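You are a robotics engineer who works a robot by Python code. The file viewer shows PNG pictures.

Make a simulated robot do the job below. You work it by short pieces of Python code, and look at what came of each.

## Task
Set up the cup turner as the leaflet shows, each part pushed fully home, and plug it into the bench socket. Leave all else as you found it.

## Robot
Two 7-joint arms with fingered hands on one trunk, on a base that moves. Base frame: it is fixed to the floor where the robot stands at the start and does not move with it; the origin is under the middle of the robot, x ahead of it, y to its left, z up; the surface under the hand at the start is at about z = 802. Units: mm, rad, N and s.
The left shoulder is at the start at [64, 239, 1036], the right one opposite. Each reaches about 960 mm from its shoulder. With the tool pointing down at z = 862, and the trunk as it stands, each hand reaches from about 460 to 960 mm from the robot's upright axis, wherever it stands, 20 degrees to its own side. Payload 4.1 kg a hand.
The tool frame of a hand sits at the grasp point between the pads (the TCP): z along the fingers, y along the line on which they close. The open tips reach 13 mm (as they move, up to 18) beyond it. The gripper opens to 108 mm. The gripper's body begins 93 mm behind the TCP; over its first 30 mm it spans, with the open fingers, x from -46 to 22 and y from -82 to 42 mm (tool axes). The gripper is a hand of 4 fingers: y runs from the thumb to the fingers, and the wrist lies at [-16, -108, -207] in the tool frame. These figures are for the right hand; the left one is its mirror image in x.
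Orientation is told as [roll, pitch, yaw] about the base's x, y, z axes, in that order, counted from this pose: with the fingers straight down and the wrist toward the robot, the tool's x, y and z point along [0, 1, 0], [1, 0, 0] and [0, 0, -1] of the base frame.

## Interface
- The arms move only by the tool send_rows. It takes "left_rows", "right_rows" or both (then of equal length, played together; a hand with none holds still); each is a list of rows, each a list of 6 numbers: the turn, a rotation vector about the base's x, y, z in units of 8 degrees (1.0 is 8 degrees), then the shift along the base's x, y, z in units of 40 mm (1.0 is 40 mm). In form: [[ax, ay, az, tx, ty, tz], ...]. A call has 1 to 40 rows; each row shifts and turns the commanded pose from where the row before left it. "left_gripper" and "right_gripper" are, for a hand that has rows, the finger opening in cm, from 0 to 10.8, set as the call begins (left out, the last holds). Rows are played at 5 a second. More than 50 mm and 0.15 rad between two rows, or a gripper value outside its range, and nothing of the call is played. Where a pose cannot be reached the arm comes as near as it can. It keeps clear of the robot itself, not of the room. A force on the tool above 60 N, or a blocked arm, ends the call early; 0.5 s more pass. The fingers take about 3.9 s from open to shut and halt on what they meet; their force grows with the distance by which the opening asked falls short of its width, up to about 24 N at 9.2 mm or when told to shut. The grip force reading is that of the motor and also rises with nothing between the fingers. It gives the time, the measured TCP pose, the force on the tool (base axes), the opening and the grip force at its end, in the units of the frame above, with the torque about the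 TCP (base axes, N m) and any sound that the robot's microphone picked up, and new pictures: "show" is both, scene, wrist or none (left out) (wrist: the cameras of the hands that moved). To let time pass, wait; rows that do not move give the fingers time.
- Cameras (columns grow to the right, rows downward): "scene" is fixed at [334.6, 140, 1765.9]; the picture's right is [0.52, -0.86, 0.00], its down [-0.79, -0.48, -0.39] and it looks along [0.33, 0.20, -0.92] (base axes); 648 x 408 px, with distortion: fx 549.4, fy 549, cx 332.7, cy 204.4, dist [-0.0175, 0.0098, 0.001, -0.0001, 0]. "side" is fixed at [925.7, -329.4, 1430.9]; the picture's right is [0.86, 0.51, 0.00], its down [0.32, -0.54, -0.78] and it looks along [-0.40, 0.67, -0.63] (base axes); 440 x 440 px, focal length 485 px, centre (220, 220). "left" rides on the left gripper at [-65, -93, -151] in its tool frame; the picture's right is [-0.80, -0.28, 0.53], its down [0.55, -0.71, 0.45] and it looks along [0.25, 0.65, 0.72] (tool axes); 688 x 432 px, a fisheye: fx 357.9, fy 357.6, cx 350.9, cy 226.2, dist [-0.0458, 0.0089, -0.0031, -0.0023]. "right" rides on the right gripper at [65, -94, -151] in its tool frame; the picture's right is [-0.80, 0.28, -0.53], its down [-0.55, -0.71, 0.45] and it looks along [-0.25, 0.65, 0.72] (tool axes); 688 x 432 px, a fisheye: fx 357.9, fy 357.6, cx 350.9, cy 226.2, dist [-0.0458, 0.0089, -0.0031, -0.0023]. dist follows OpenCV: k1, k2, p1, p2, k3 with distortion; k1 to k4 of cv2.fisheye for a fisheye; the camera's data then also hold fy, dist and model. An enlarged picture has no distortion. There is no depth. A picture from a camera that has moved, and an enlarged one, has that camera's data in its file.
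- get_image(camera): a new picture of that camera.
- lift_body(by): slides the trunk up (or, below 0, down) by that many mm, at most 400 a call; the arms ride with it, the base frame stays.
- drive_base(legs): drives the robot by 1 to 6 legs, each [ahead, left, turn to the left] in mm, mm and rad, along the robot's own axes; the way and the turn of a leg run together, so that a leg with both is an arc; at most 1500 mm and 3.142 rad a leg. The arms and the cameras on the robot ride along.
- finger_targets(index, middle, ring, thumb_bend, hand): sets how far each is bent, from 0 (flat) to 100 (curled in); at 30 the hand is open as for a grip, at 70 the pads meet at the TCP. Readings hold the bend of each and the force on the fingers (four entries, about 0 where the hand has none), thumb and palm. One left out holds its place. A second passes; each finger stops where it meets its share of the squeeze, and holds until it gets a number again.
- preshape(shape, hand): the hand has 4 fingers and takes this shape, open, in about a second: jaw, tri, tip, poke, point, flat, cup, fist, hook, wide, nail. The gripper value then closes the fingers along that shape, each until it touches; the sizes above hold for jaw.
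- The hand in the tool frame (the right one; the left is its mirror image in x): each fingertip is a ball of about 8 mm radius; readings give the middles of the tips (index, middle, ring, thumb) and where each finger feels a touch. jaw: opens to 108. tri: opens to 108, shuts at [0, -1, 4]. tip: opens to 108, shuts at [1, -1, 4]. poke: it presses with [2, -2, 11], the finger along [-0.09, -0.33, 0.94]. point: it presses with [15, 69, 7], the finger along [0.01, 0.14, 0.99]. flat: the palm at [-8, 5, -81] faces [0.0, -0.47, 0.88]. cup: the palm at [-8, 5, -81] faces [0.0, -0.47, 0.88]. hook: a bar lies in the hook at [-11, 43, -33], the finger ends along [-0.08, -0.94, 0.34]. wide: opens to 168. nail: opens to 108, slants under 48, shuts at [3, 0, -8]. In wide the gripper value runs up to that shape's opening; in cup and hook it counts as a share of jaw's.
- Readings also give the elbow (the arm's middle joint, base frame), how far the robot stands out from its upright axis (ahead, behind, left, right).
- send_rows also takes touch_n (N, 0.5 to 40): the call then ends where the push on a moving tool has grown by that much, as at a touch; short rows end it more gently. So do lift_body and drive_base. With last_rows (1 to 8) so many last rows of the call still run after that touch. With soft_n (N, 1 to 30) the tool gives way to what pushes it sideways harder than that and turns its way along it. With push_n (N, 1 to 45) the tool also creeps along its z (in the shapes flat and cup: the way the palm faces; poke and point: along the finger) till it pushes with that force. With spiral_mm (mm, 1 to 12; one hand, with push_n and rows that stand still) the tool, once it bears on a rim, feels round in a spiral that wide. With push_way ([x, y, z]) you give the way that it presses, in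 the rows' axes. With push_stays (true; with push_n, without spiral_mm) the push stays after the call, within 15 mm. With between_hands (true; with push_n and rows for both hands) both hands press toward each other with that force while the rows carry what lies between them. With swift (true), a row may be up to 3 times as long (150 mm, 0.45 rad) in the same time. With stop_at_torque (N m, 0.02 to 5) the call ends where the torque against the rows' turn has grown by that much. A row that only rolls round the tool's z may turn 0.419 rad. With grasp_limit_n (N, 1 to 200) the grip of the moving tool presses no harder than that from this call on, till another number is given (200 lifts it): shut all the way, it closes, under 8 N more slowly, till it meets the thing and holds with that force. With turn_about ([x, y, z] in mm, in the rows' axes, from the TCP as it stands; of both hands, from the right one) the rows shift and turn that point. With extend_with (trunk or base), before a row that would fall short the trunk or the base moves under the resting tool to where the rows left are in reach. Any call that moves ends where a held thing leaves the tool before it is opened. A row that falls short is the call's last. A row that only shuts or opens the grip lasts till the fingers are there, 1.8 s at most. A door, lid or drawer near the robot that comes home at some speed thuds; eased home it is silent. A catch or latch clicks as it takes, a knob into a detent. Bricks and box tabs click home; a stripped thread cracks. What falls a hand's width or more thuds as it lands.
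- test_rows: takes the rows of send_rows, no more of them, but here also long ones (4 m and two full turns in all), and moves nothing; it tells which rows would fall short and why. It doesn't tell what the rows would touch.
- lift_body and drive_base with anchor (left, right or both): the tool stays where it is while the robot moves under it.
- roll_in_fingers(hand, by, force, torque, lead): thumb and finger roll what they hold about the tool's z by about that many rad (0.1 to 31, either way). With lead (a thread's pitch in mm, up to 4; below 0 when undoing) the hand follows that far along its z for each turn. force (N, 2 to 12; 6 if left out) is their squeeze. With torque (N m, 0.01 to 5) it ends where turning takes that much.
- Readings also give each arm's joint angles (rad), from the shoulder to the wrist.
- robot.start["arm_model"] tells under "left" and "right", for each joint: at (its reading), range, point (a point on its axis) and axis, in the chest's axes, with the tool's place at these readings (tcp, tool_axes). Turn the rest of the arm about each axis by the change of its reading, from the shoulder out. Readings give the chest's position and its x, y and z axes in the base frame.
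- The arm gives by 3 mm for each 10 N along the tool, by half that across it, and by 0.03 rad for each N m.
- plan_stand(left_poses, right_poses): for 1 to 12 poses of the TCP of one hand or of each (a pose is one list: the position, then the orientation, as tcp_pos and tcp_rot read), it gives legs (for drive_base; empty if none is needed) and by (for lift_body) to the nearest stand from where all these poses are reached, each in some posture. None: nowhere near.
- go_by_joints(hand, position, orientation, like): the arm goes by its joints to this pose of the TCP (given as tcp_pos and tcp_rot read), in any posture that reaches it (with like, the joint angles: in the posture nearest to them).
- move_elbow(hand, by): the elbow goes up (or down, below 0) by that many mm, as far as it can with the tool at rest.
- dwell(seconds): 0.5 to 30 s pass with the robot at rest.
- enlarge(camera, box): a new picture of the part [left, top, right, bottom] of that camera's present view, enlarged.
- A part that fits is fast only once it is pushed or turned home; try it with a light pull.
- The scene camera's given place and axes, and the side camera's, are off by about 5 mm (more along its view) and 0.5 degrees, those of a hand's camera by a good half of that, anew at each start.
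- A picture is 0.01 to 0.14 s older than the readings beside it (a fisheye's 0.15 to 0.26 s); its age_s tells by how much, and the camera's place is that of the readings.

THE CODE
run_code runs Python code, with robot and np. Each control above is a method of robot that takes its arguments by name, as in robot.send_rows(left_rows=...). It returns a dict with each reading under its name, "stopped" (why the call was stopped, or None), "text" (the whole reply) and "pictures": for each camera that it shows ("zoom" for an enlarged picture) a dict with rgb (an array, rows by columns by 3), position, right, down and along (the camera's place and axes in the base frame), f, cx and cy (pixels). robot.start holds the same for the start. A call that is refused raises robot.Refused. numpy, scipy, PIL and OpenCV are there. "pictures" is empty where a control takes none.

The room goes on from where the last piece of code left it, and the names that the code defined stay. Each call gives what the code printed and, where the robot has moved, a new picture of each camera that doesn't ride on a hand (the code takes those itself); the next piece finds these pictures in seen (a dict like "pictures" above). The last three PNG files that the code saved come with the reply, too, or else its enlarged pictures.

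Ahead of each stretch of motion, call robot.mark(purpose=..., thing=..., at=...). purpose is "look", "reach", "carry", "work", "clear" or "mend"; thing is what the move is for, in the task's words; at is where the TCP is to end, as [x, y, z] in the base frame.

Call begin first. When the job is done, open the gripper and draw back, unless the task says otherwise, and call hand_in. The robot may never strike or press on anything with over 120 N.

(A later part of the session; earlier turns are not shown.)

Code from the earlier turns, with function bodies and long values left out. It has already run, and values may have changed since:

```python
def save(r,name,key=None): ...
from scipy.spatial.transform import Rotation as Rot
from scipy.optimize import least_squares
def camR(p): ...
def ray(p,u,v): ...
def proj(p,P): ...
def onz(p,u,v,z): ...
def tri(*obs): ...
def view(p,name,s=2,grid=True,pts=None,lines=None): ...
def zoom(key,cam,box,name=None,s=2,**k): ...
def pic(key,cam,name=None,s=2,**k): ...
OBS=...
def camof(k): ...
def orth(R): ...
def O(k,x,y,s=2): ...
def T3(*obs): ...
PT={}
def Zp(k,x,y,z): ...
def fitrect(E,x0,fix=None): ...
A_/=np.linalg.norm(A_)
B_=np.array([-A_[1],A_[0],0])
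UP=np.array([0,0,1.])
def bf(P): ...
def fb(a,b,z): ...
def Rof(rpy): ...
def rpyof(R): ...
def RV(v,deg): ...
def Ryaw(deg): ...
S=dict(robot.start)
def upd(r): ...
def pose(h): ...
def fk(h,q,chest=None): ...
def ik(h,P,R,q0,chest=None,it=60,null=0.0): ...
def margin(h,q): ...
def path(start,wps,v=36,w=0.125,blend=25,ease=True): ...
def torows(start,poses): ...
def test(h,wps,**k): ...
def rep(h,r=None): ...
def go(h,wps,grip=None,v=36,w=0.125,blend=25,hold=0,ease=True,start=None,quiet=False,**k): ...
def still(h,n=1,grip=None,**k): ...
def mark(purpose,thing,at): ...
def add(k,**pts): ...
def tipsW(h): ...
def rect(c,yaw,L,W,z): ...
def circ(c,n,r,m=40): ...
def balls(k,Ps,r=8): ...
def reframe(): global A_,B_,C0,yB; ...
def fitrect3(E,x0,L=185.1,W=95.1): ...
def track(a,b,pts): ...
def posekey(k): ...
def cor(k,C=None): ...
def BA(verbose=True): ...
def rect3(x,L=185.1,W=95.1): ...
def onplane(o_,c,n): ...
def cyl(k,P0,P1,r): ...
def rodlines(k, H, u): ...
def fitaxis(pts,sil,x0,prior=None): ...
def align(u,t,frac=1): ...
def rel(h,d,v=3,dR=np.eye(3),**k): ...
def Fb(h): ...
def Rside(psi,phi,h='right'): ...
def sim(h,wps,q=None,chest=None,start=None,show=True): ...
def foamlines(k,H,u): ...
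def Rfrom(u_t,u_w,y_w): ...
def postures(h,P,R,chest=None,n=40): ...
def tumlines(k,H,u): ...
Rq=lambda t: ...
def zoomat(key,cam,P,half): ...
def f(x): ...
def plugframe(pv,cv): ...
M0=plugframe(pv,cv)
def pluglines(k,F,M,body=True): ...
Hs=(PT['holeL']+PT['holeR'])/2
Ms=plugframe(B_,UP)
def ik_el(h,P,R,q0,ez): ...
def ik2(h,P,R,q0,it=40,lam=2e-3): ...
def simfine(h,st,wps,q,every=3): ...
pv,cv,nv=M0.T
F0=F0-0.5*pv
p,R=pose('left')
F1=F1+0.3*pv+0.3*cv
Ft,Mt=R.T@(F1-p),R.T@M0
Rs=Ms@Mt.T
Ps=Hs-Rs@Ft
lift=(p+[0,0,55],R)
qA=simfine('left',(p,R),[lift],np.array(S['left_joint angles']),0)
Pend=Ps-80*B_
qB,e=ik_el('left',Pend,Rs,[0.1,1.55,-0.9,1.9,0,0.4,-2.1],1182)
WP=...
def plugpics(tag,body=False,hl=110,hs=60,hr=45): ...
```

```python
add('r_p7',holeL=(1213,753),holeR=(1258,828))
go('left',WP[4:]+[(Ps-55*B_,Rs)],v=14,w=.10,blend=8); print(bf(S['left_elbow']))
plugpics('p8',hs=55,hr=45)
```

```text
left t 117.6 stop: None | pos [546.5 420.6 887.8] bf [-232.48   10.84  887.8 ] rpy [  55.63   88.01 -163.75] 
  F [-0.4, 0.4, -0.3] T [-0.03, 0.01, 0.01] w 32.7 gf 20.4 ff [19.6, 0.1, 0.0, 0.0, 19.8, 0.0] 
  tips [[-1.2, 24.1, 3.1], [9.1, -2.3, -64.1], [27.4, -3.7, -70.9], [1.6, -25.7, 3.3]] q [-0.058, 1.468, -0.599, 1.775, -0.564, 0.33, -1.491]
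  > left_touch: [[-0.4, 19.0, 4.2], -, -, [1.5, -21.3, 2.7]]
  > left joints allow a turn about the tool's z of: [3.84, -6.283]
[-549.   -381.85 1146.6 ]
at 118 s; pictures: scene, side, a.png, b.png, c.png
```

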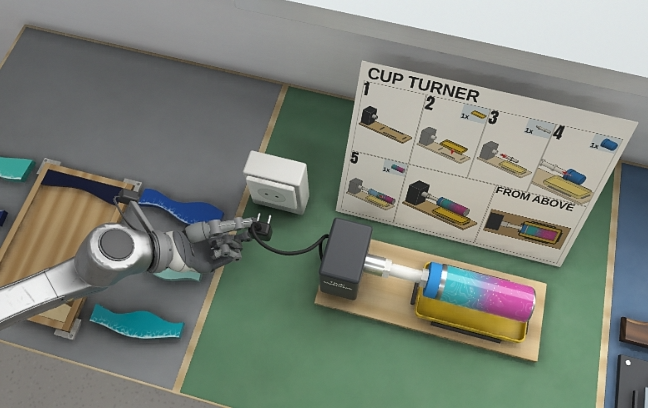

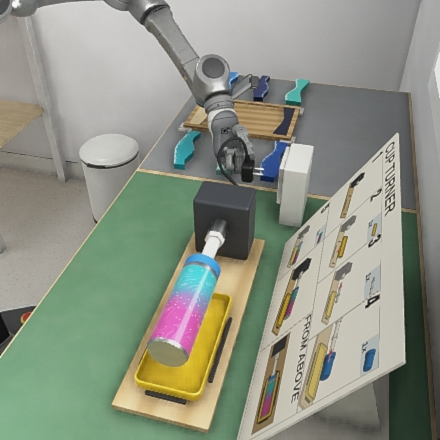

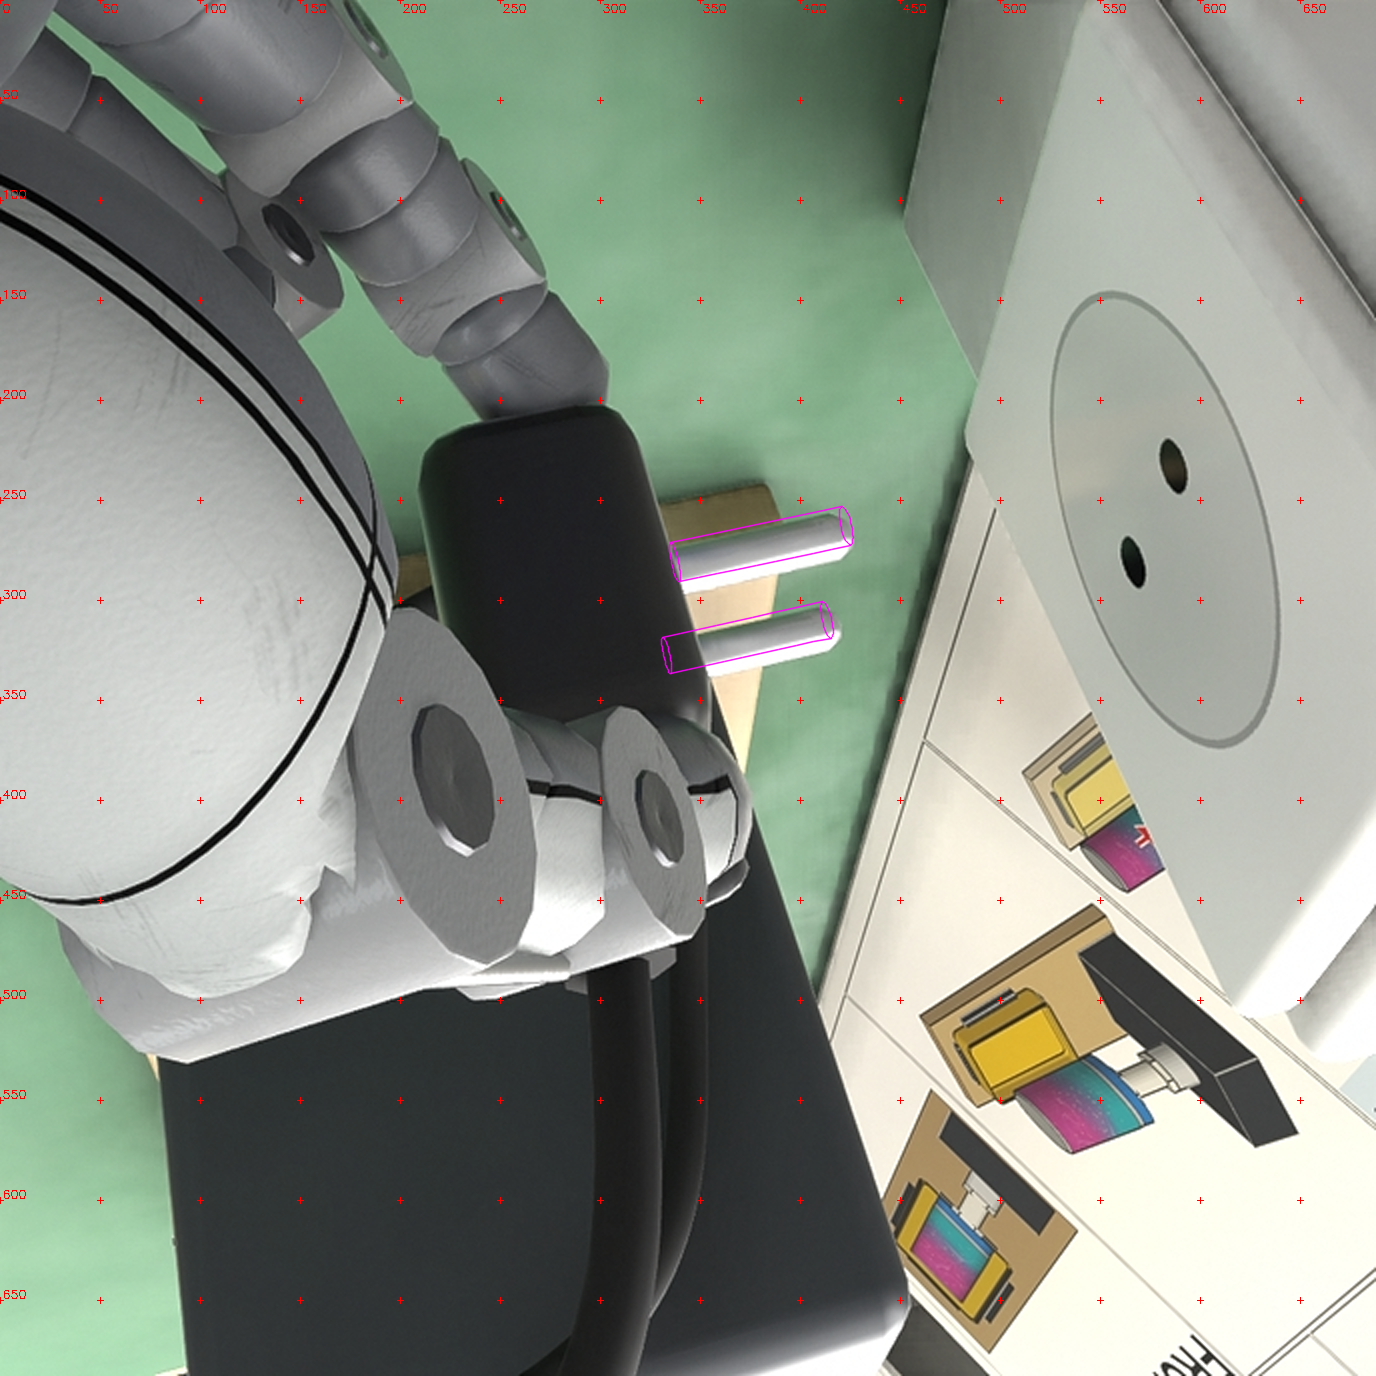

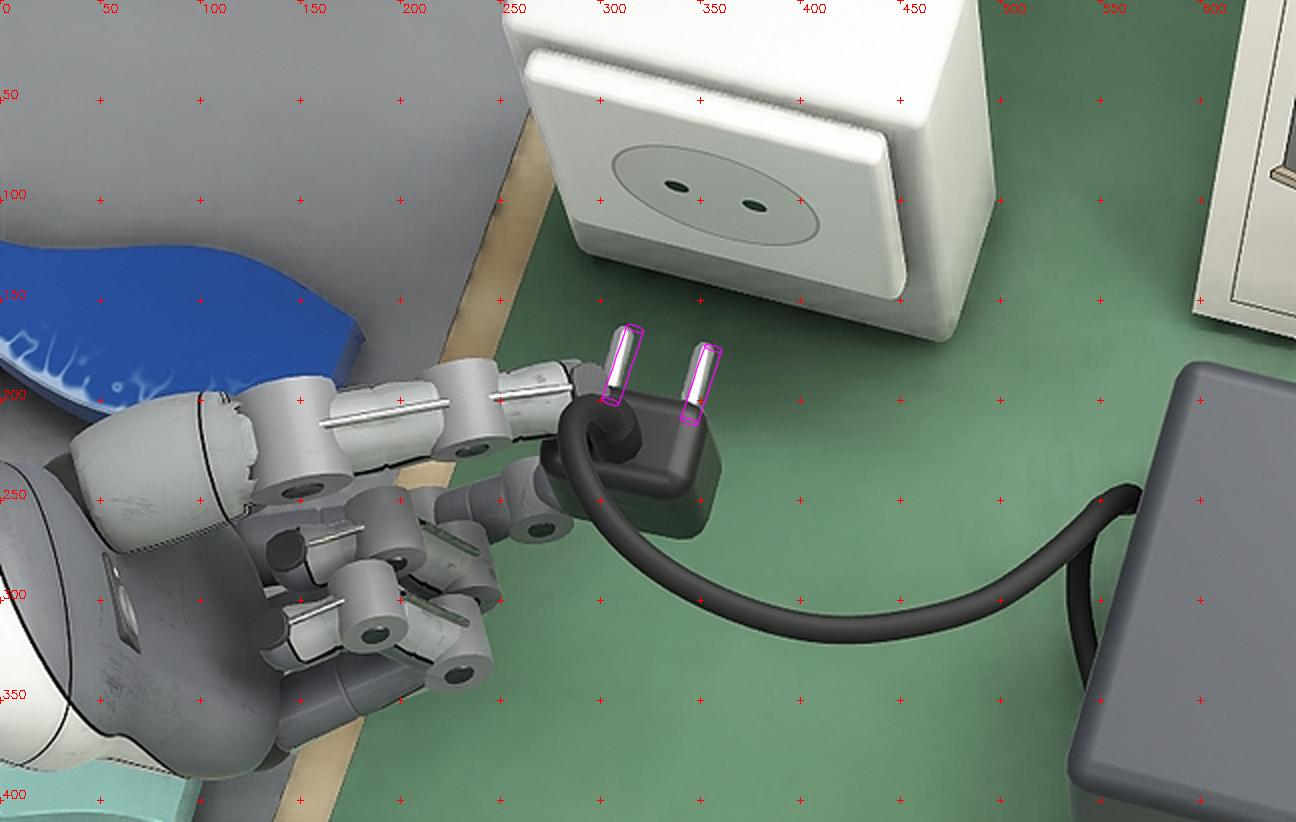

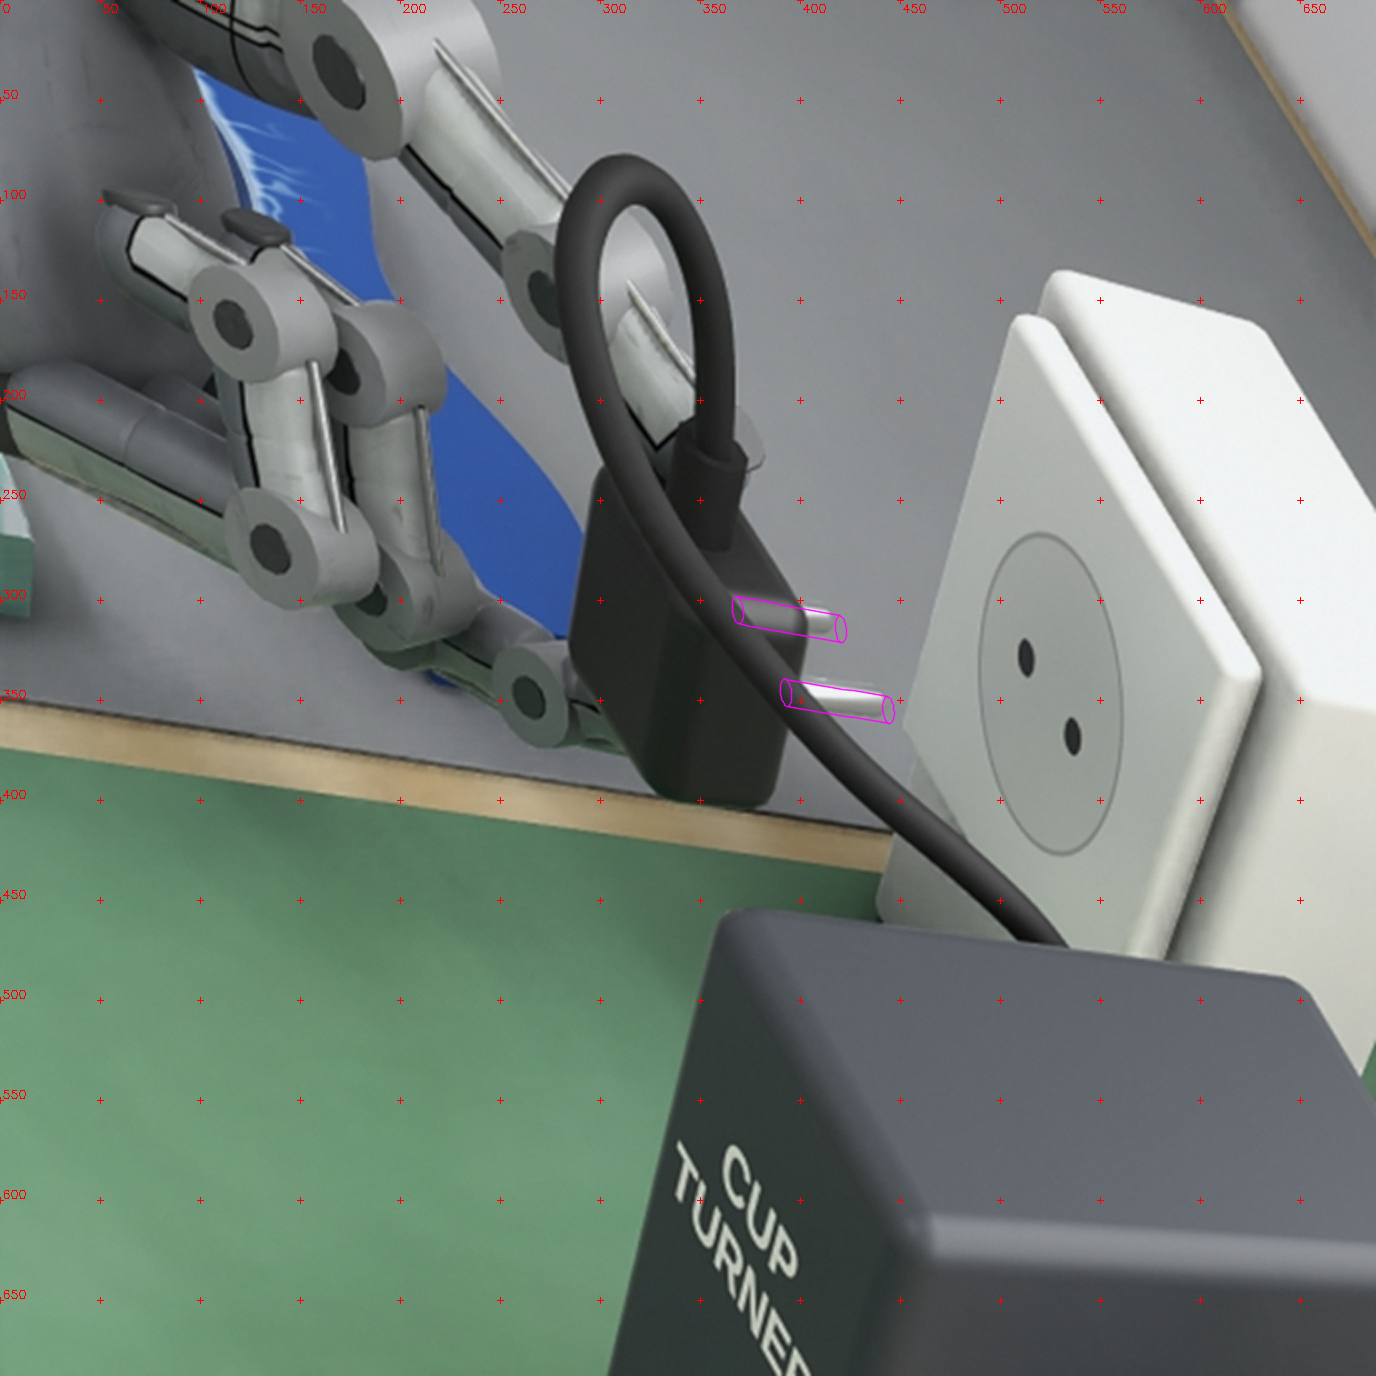

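```python
add('l_p8',holeL=(1173,466),holeR=(1133,562))
p,R=pose('left'); F,M=p+R@Ft,R@Mt
zoomat('sc_p9','scene',F+22*B_,28); zoomat('sd_p9','side',F+10*B_,30); zoomat('l_p9','left',F+12*B_,36)
for k,n in(('sc_p9','a.png'),('sd_p9','b.png'),('l_p9','c.png')): view(cor(k),n)
```

```text
at 118 s; pictures: a.png, b.png, c.png
```

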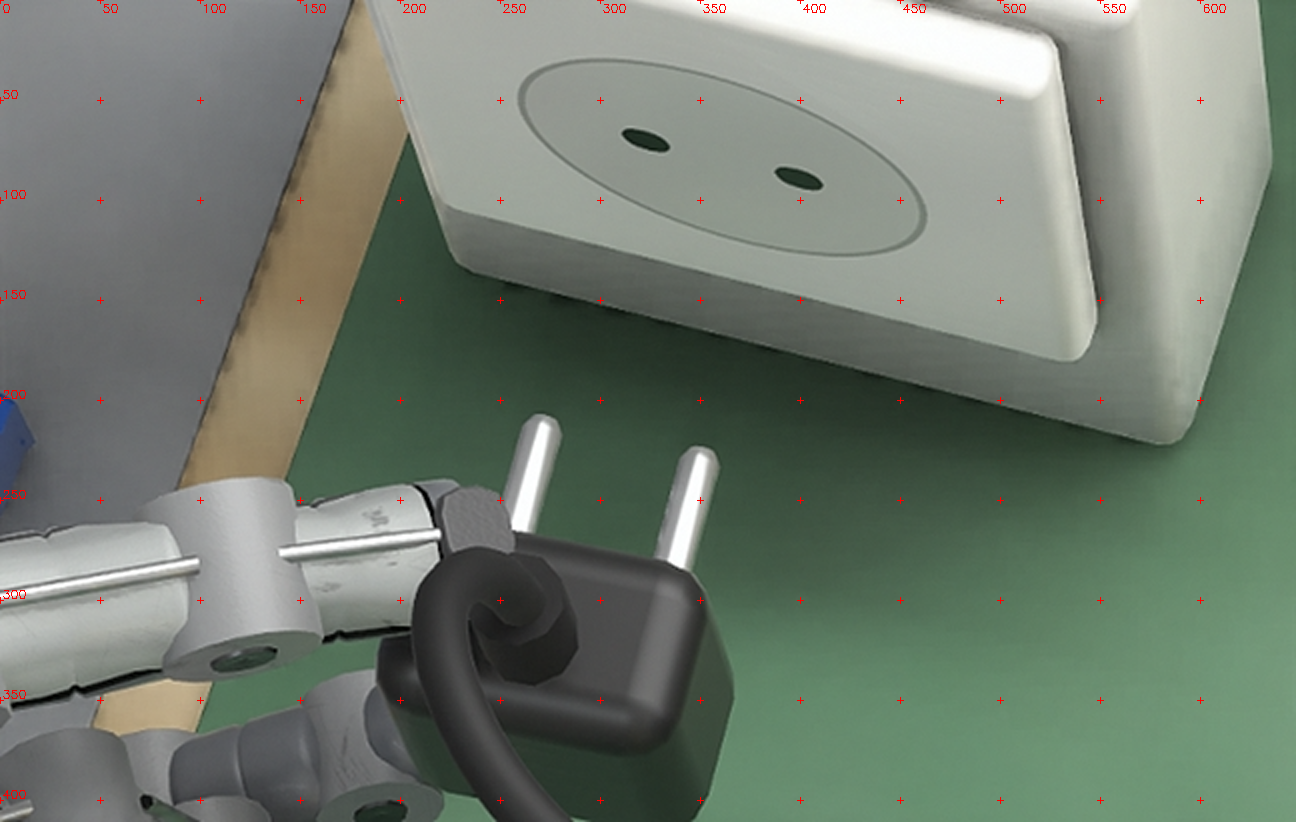

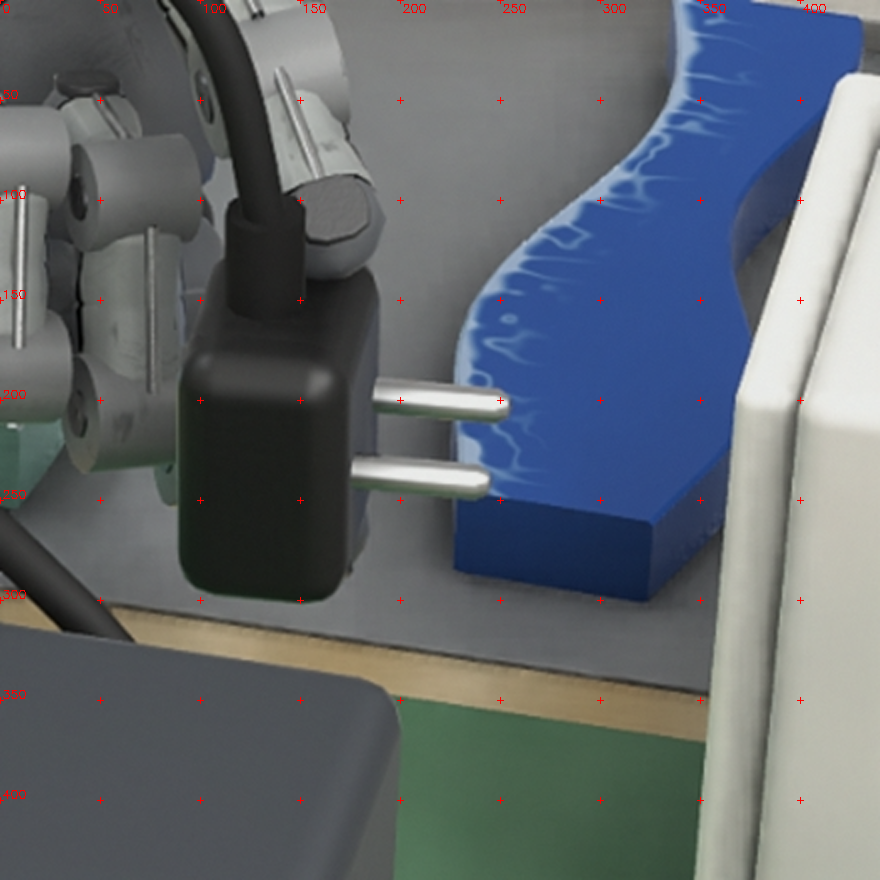

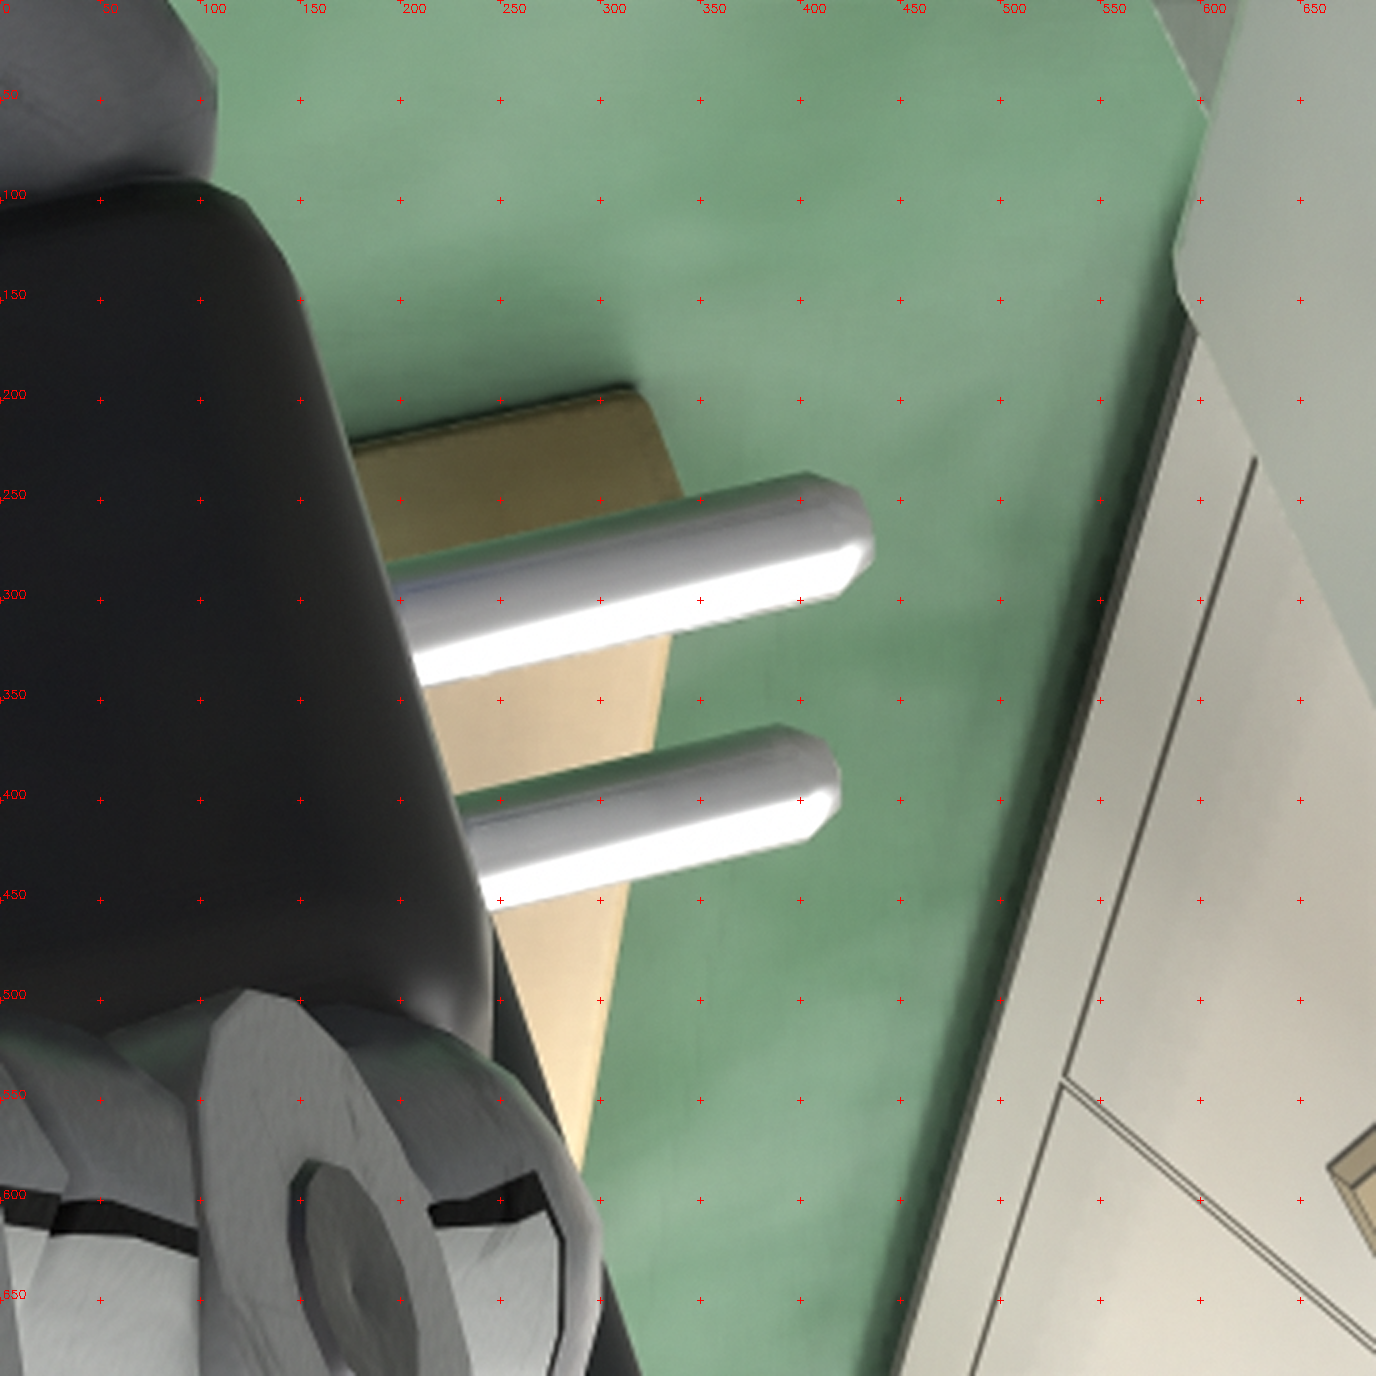

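```python
add('sc_p9',tL=(544,417),tR=(701,449),holeL=(646,140),holeR=(799,179)); add('sd_p9',tL=(508,406),tR=(488,483)); add('l_p9',tL=(864,528),tR=(832,774)); add('r_p8',tL=(835,622),tR=(884,704))
BA(False); reframe(); Hs=(PT['holeL']+PT['holeR'])/2; Ms=plugframe(B_,UP)
for k in('holeL','holeR','tL','tR'): print(k,bf(PT[k]),T3(*OBS[k])[1])
def fitplug(pts,ax,F,M):
    def mk(x): return F+x[:3],Rot.from_rotvec(np.radians(x[3]*A_+x[4]*B_+x[5]*UP)).as_matrix()@Ms
    def f(x):
        Fx,Mx=mk(x); r=[]
        for k,a,b,l,s in pts:
            o,d=ray(*O(k,a,b)); v=Fx+9.45*l*Mx[:,2]+s*x[6]*Mx[:,0]-o; r+=list(v-d*(v@d))
        for k,a,b,l in ax:
            o,d=ray(*O(k,a,b)); n=np.cross(d,Mx[:,0]); r.append((o-Fx-9.45*l*Mx[:,2])@n/np.linalg.norm(n))
        return np.r_[r,(x[6]-18.5)/3]
    s=least_squares(f,[0,0,0,0,0,0,18.5]); Fx,Mx=mk(s.x)
    print('face-holes',bf(Fx)-bf(Hs),'turn about A,B,up',s.x[3:6],'pin',s.x[6],'res',s.fun); return Fx,Mx
F,M=fitplug([(*o,1,1) for o in OBS['tL']]+[(*o,-1,1) for o in OBS['tR']]+[('sd_p9',375,395,1,0),('sd_p9',353,471,-1,0)],[('sc_p9',519,528,1),('l_p9',404,624,1),('sc_p9',675,562,-1),('l_p9',473,854,-1)],F,M)
e=[Zp('sc_sock',*q,937) for q in((375,66),(965,210))]; print('socket yaw',np.degrees(np.arctan2((e[1]-e[0])@B_,(e[1]-e[0])@A_)))
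```

```text
{'scene': array([ 0.64, -2.24,  4.52, -0.79,  7.38,  7.54]), 'side': array([-1.7 ,  0.15,  0.68, -0.99, -4.71,  4.33]), 'left': array([ 3.67,  2.23, -4.1 ,  2.52,  0.96,  1.81]), 'right': array([-0.86, -1.33, -0.85, -6.09, -0.21,  0.7 ])} rms 0.36200726633402824
yB 15.637797168132744 C0 [599.09 193.75 889.56] board z 812.5494495330673
holeL [-226.57   75.83  889.28] [0.24 0.21 0.32 0.1  0.14 0.08]
holeR [-207.65   75.86  889.23] [0.18 0.21 0.31 0.11 0.14 0.21]
tL [-227.09   38.95  889.42] [0.2  0.23 0.06 0.22]
tR [-208.34   39.8   889.16] [0.14 0.26 0.25 0.21]
face-holes [  0.55 -55.11  -0.63] turn about A,B,up [2.12 0.68 3.12] pin 18.67156291581862 res [ 0.04 -0.26 -0.07  0.08  0.08  0.06 -0.14 -0.09 -0.   -0.26  0.03 -0.07  0.07 -0.25 -0.06  0.12  0.16  0.14 -0.13 -0.07 -0.03  0.37 -0.1   0.03 -0.03 -0.02
 -0.    0.05  0.03  0.01  0.31 -0.02  0.16  0.13  0.06]
socket yaw -0.1530338381616954
at 118 s; pictures: none, as the robot has not moved
```

```python
p,R=pose('left'); Ft,Mt=R.T@(F-p),R.T@M
Rs=Ms@Mt.T; Ps=Hs-Rs@Ft
mark('carry','plug',Ps-22*B_)
go('left',[(Ps-22*B_,Rs)],v=9,hold=1)
p,R=pose('left'); F,M=p+R@Ft,R@Mt; print(bf(F)-bf(Hs))
zoomat('sc_pa','scene',F+8*B_,24); zoomat('sd_pa','side',F+5*B_,30); zoomat('l_pa','left',F+15*B_,36); zoomat('r_pa','right',F+10*B_,20)
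Fi=Hs+B_*((F-Hs)@B_)
for k,n in(('sc_pa','a.png'),('sd_pa','b.png'),('l_pa','c.png')): view(cor(k),n,lines=[np.array([PT[h],PT[h]-30*B_]) for h in('holeL','holeR')])
```

```text
left t 119.3 stop: None | pos [578.4 432.8 888.7] bf [-235.78   44.51  888.7 ] rpy [  62.4    85.54 -160.03] 
  F [0.2, 1.1, -0.9] T [-0.02, 0.02, 0.05] w 32.6 gf 19.8 ff [19.6, 0.1, 0.0, 0.0, 19.8, 0.0] 
  tips [[-1.2, 24.1, 3.1], [9.1, -2.3, -64.1], [27.4, -3.7, -70.9], [1.6, -25.7, 3.3]] q [0.117, 1.438, -0.696, 1.623, -0.578, 0.492, -1.454]
  > left_touch: [[0.4, 19.0, 4.8], -, -, [1.5, -20.5, 3.1]]
  > left joints allow a turn about the tool's z of: [1.396, -6.283]
[ -2.09 -21.94  -0.01]
at 119 s; pictures: scene, side, a.png, b.png, c.png
```

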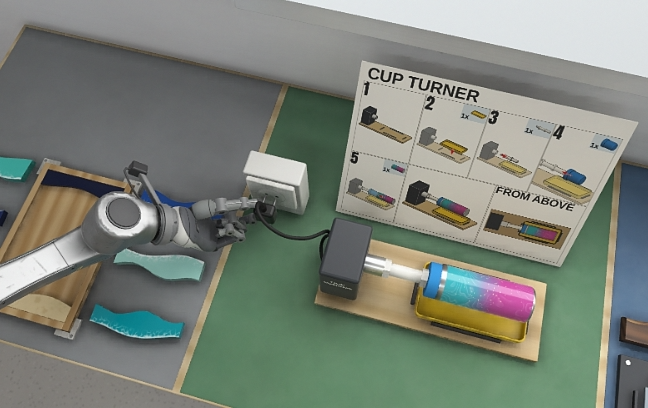

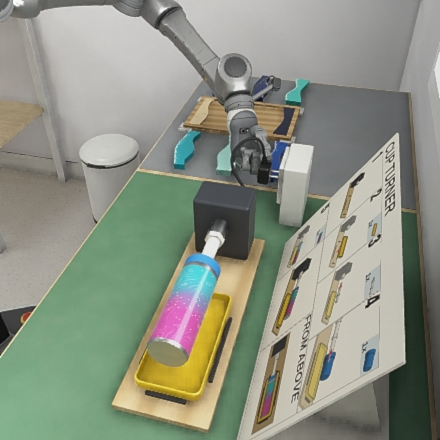

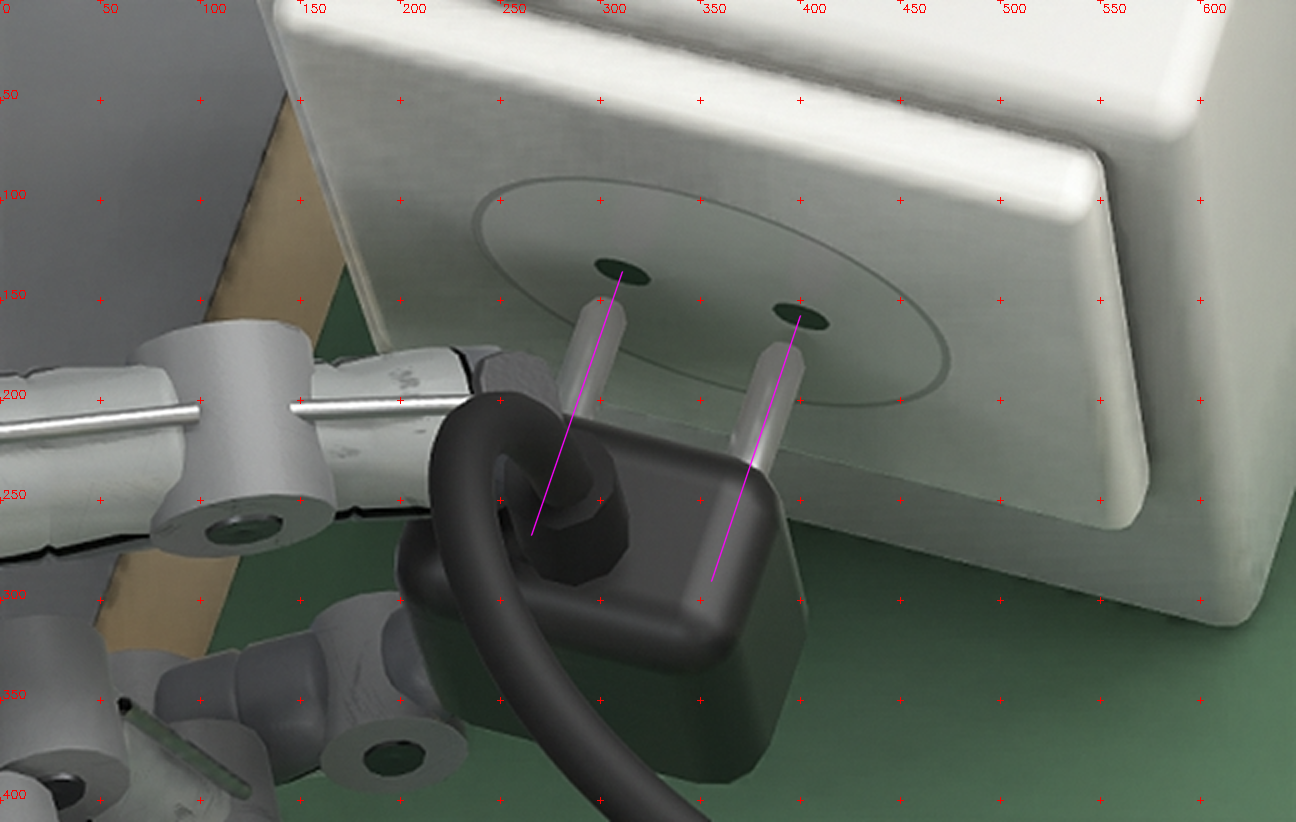

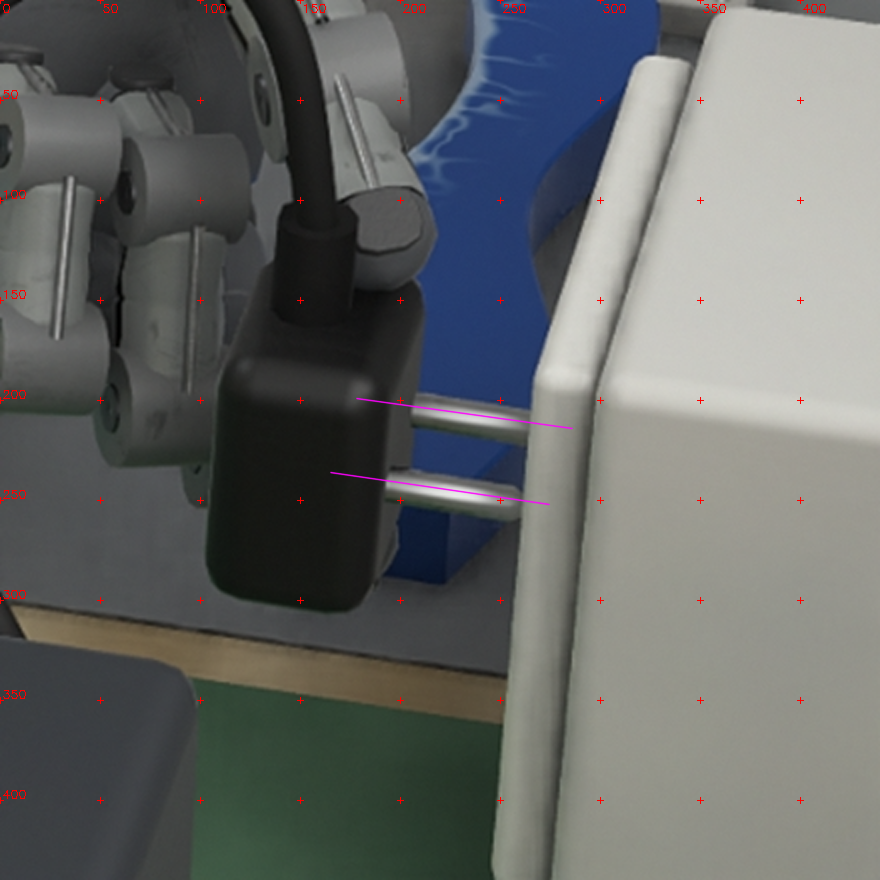

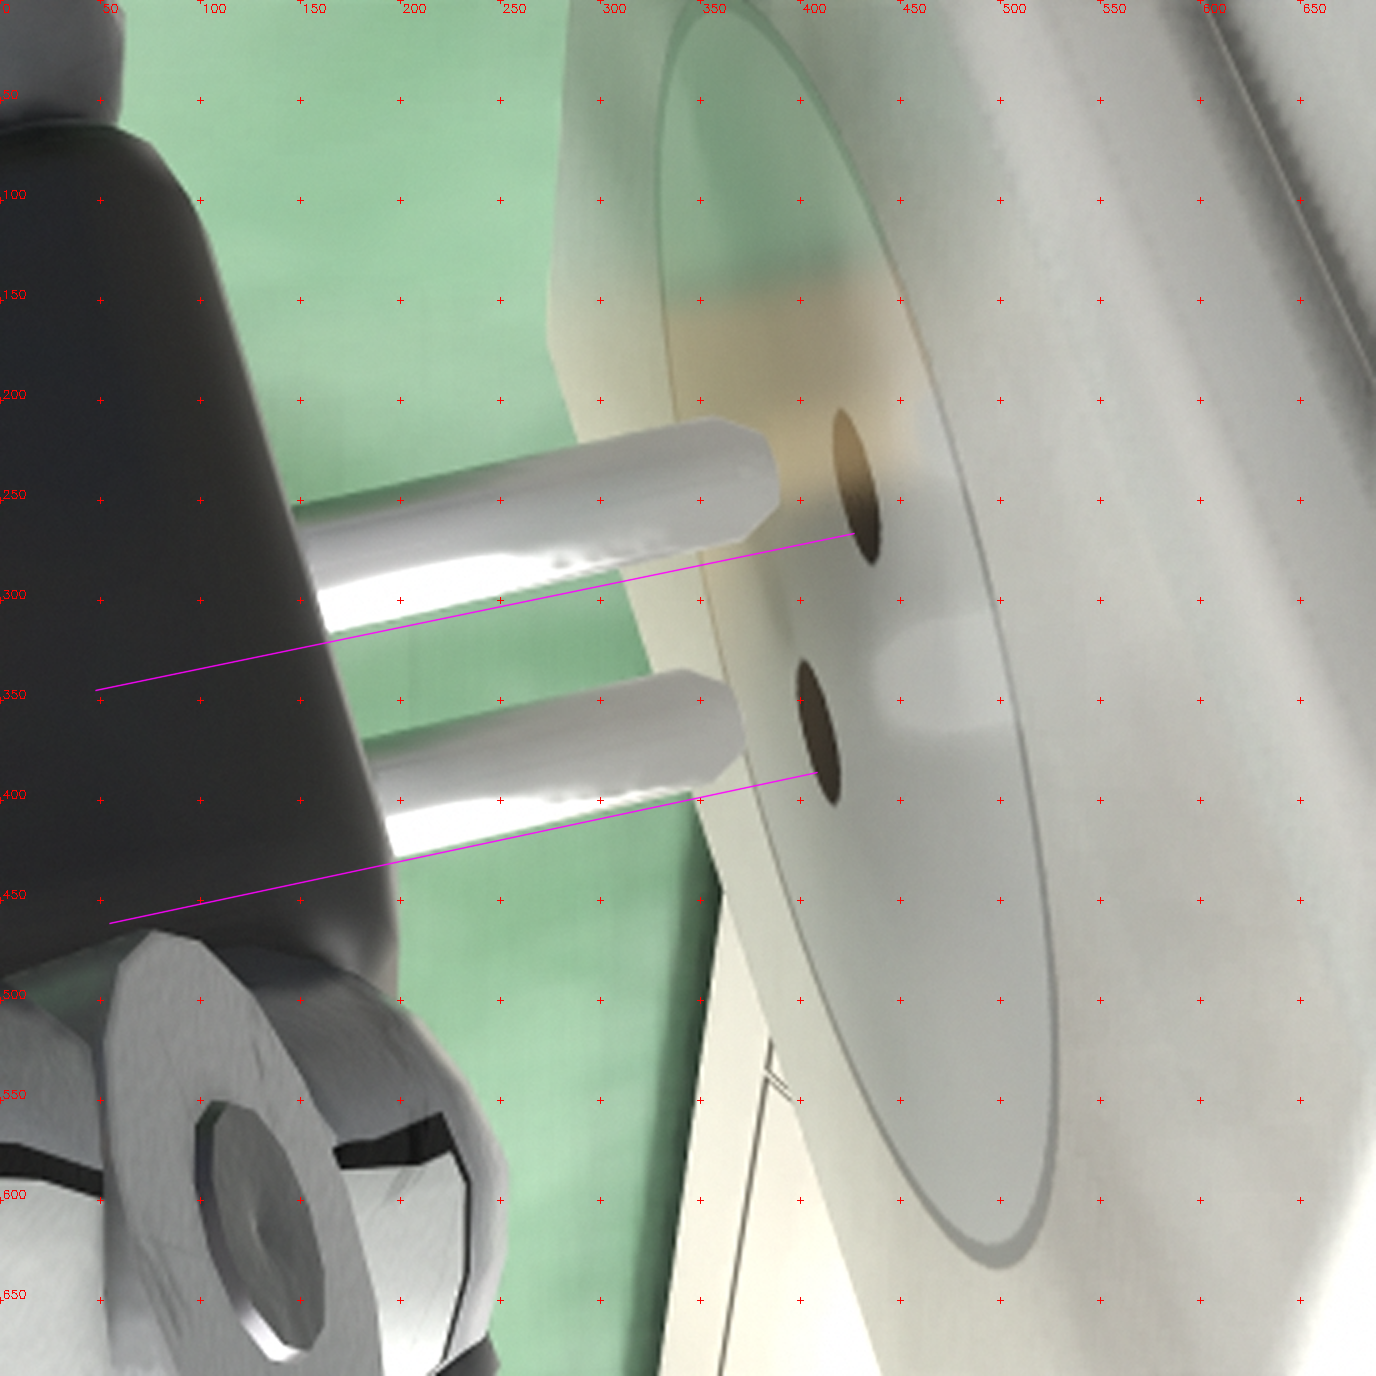

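```python
p,R=pose('left'); print(p, bf(p)); print(R)
print(Fb('left'))
print(bf(Hs), bf(p+R@Ft))
plugpics('pb')
```

```text
[578.4 432.8 888.7] [-235.78   44.51  888.7 ]
[[-0.67 -0.07  0.74]
 [-0.74 -0.03 -0.68]
 [ 0.07 -1.   -0.04]]
[-1.01  0.49 -0.9 ]
[-217.11   75.85  889.26] [-219.2    53.91  889.25]
at 119 s; pictures: a.png, b.png, c.png
```

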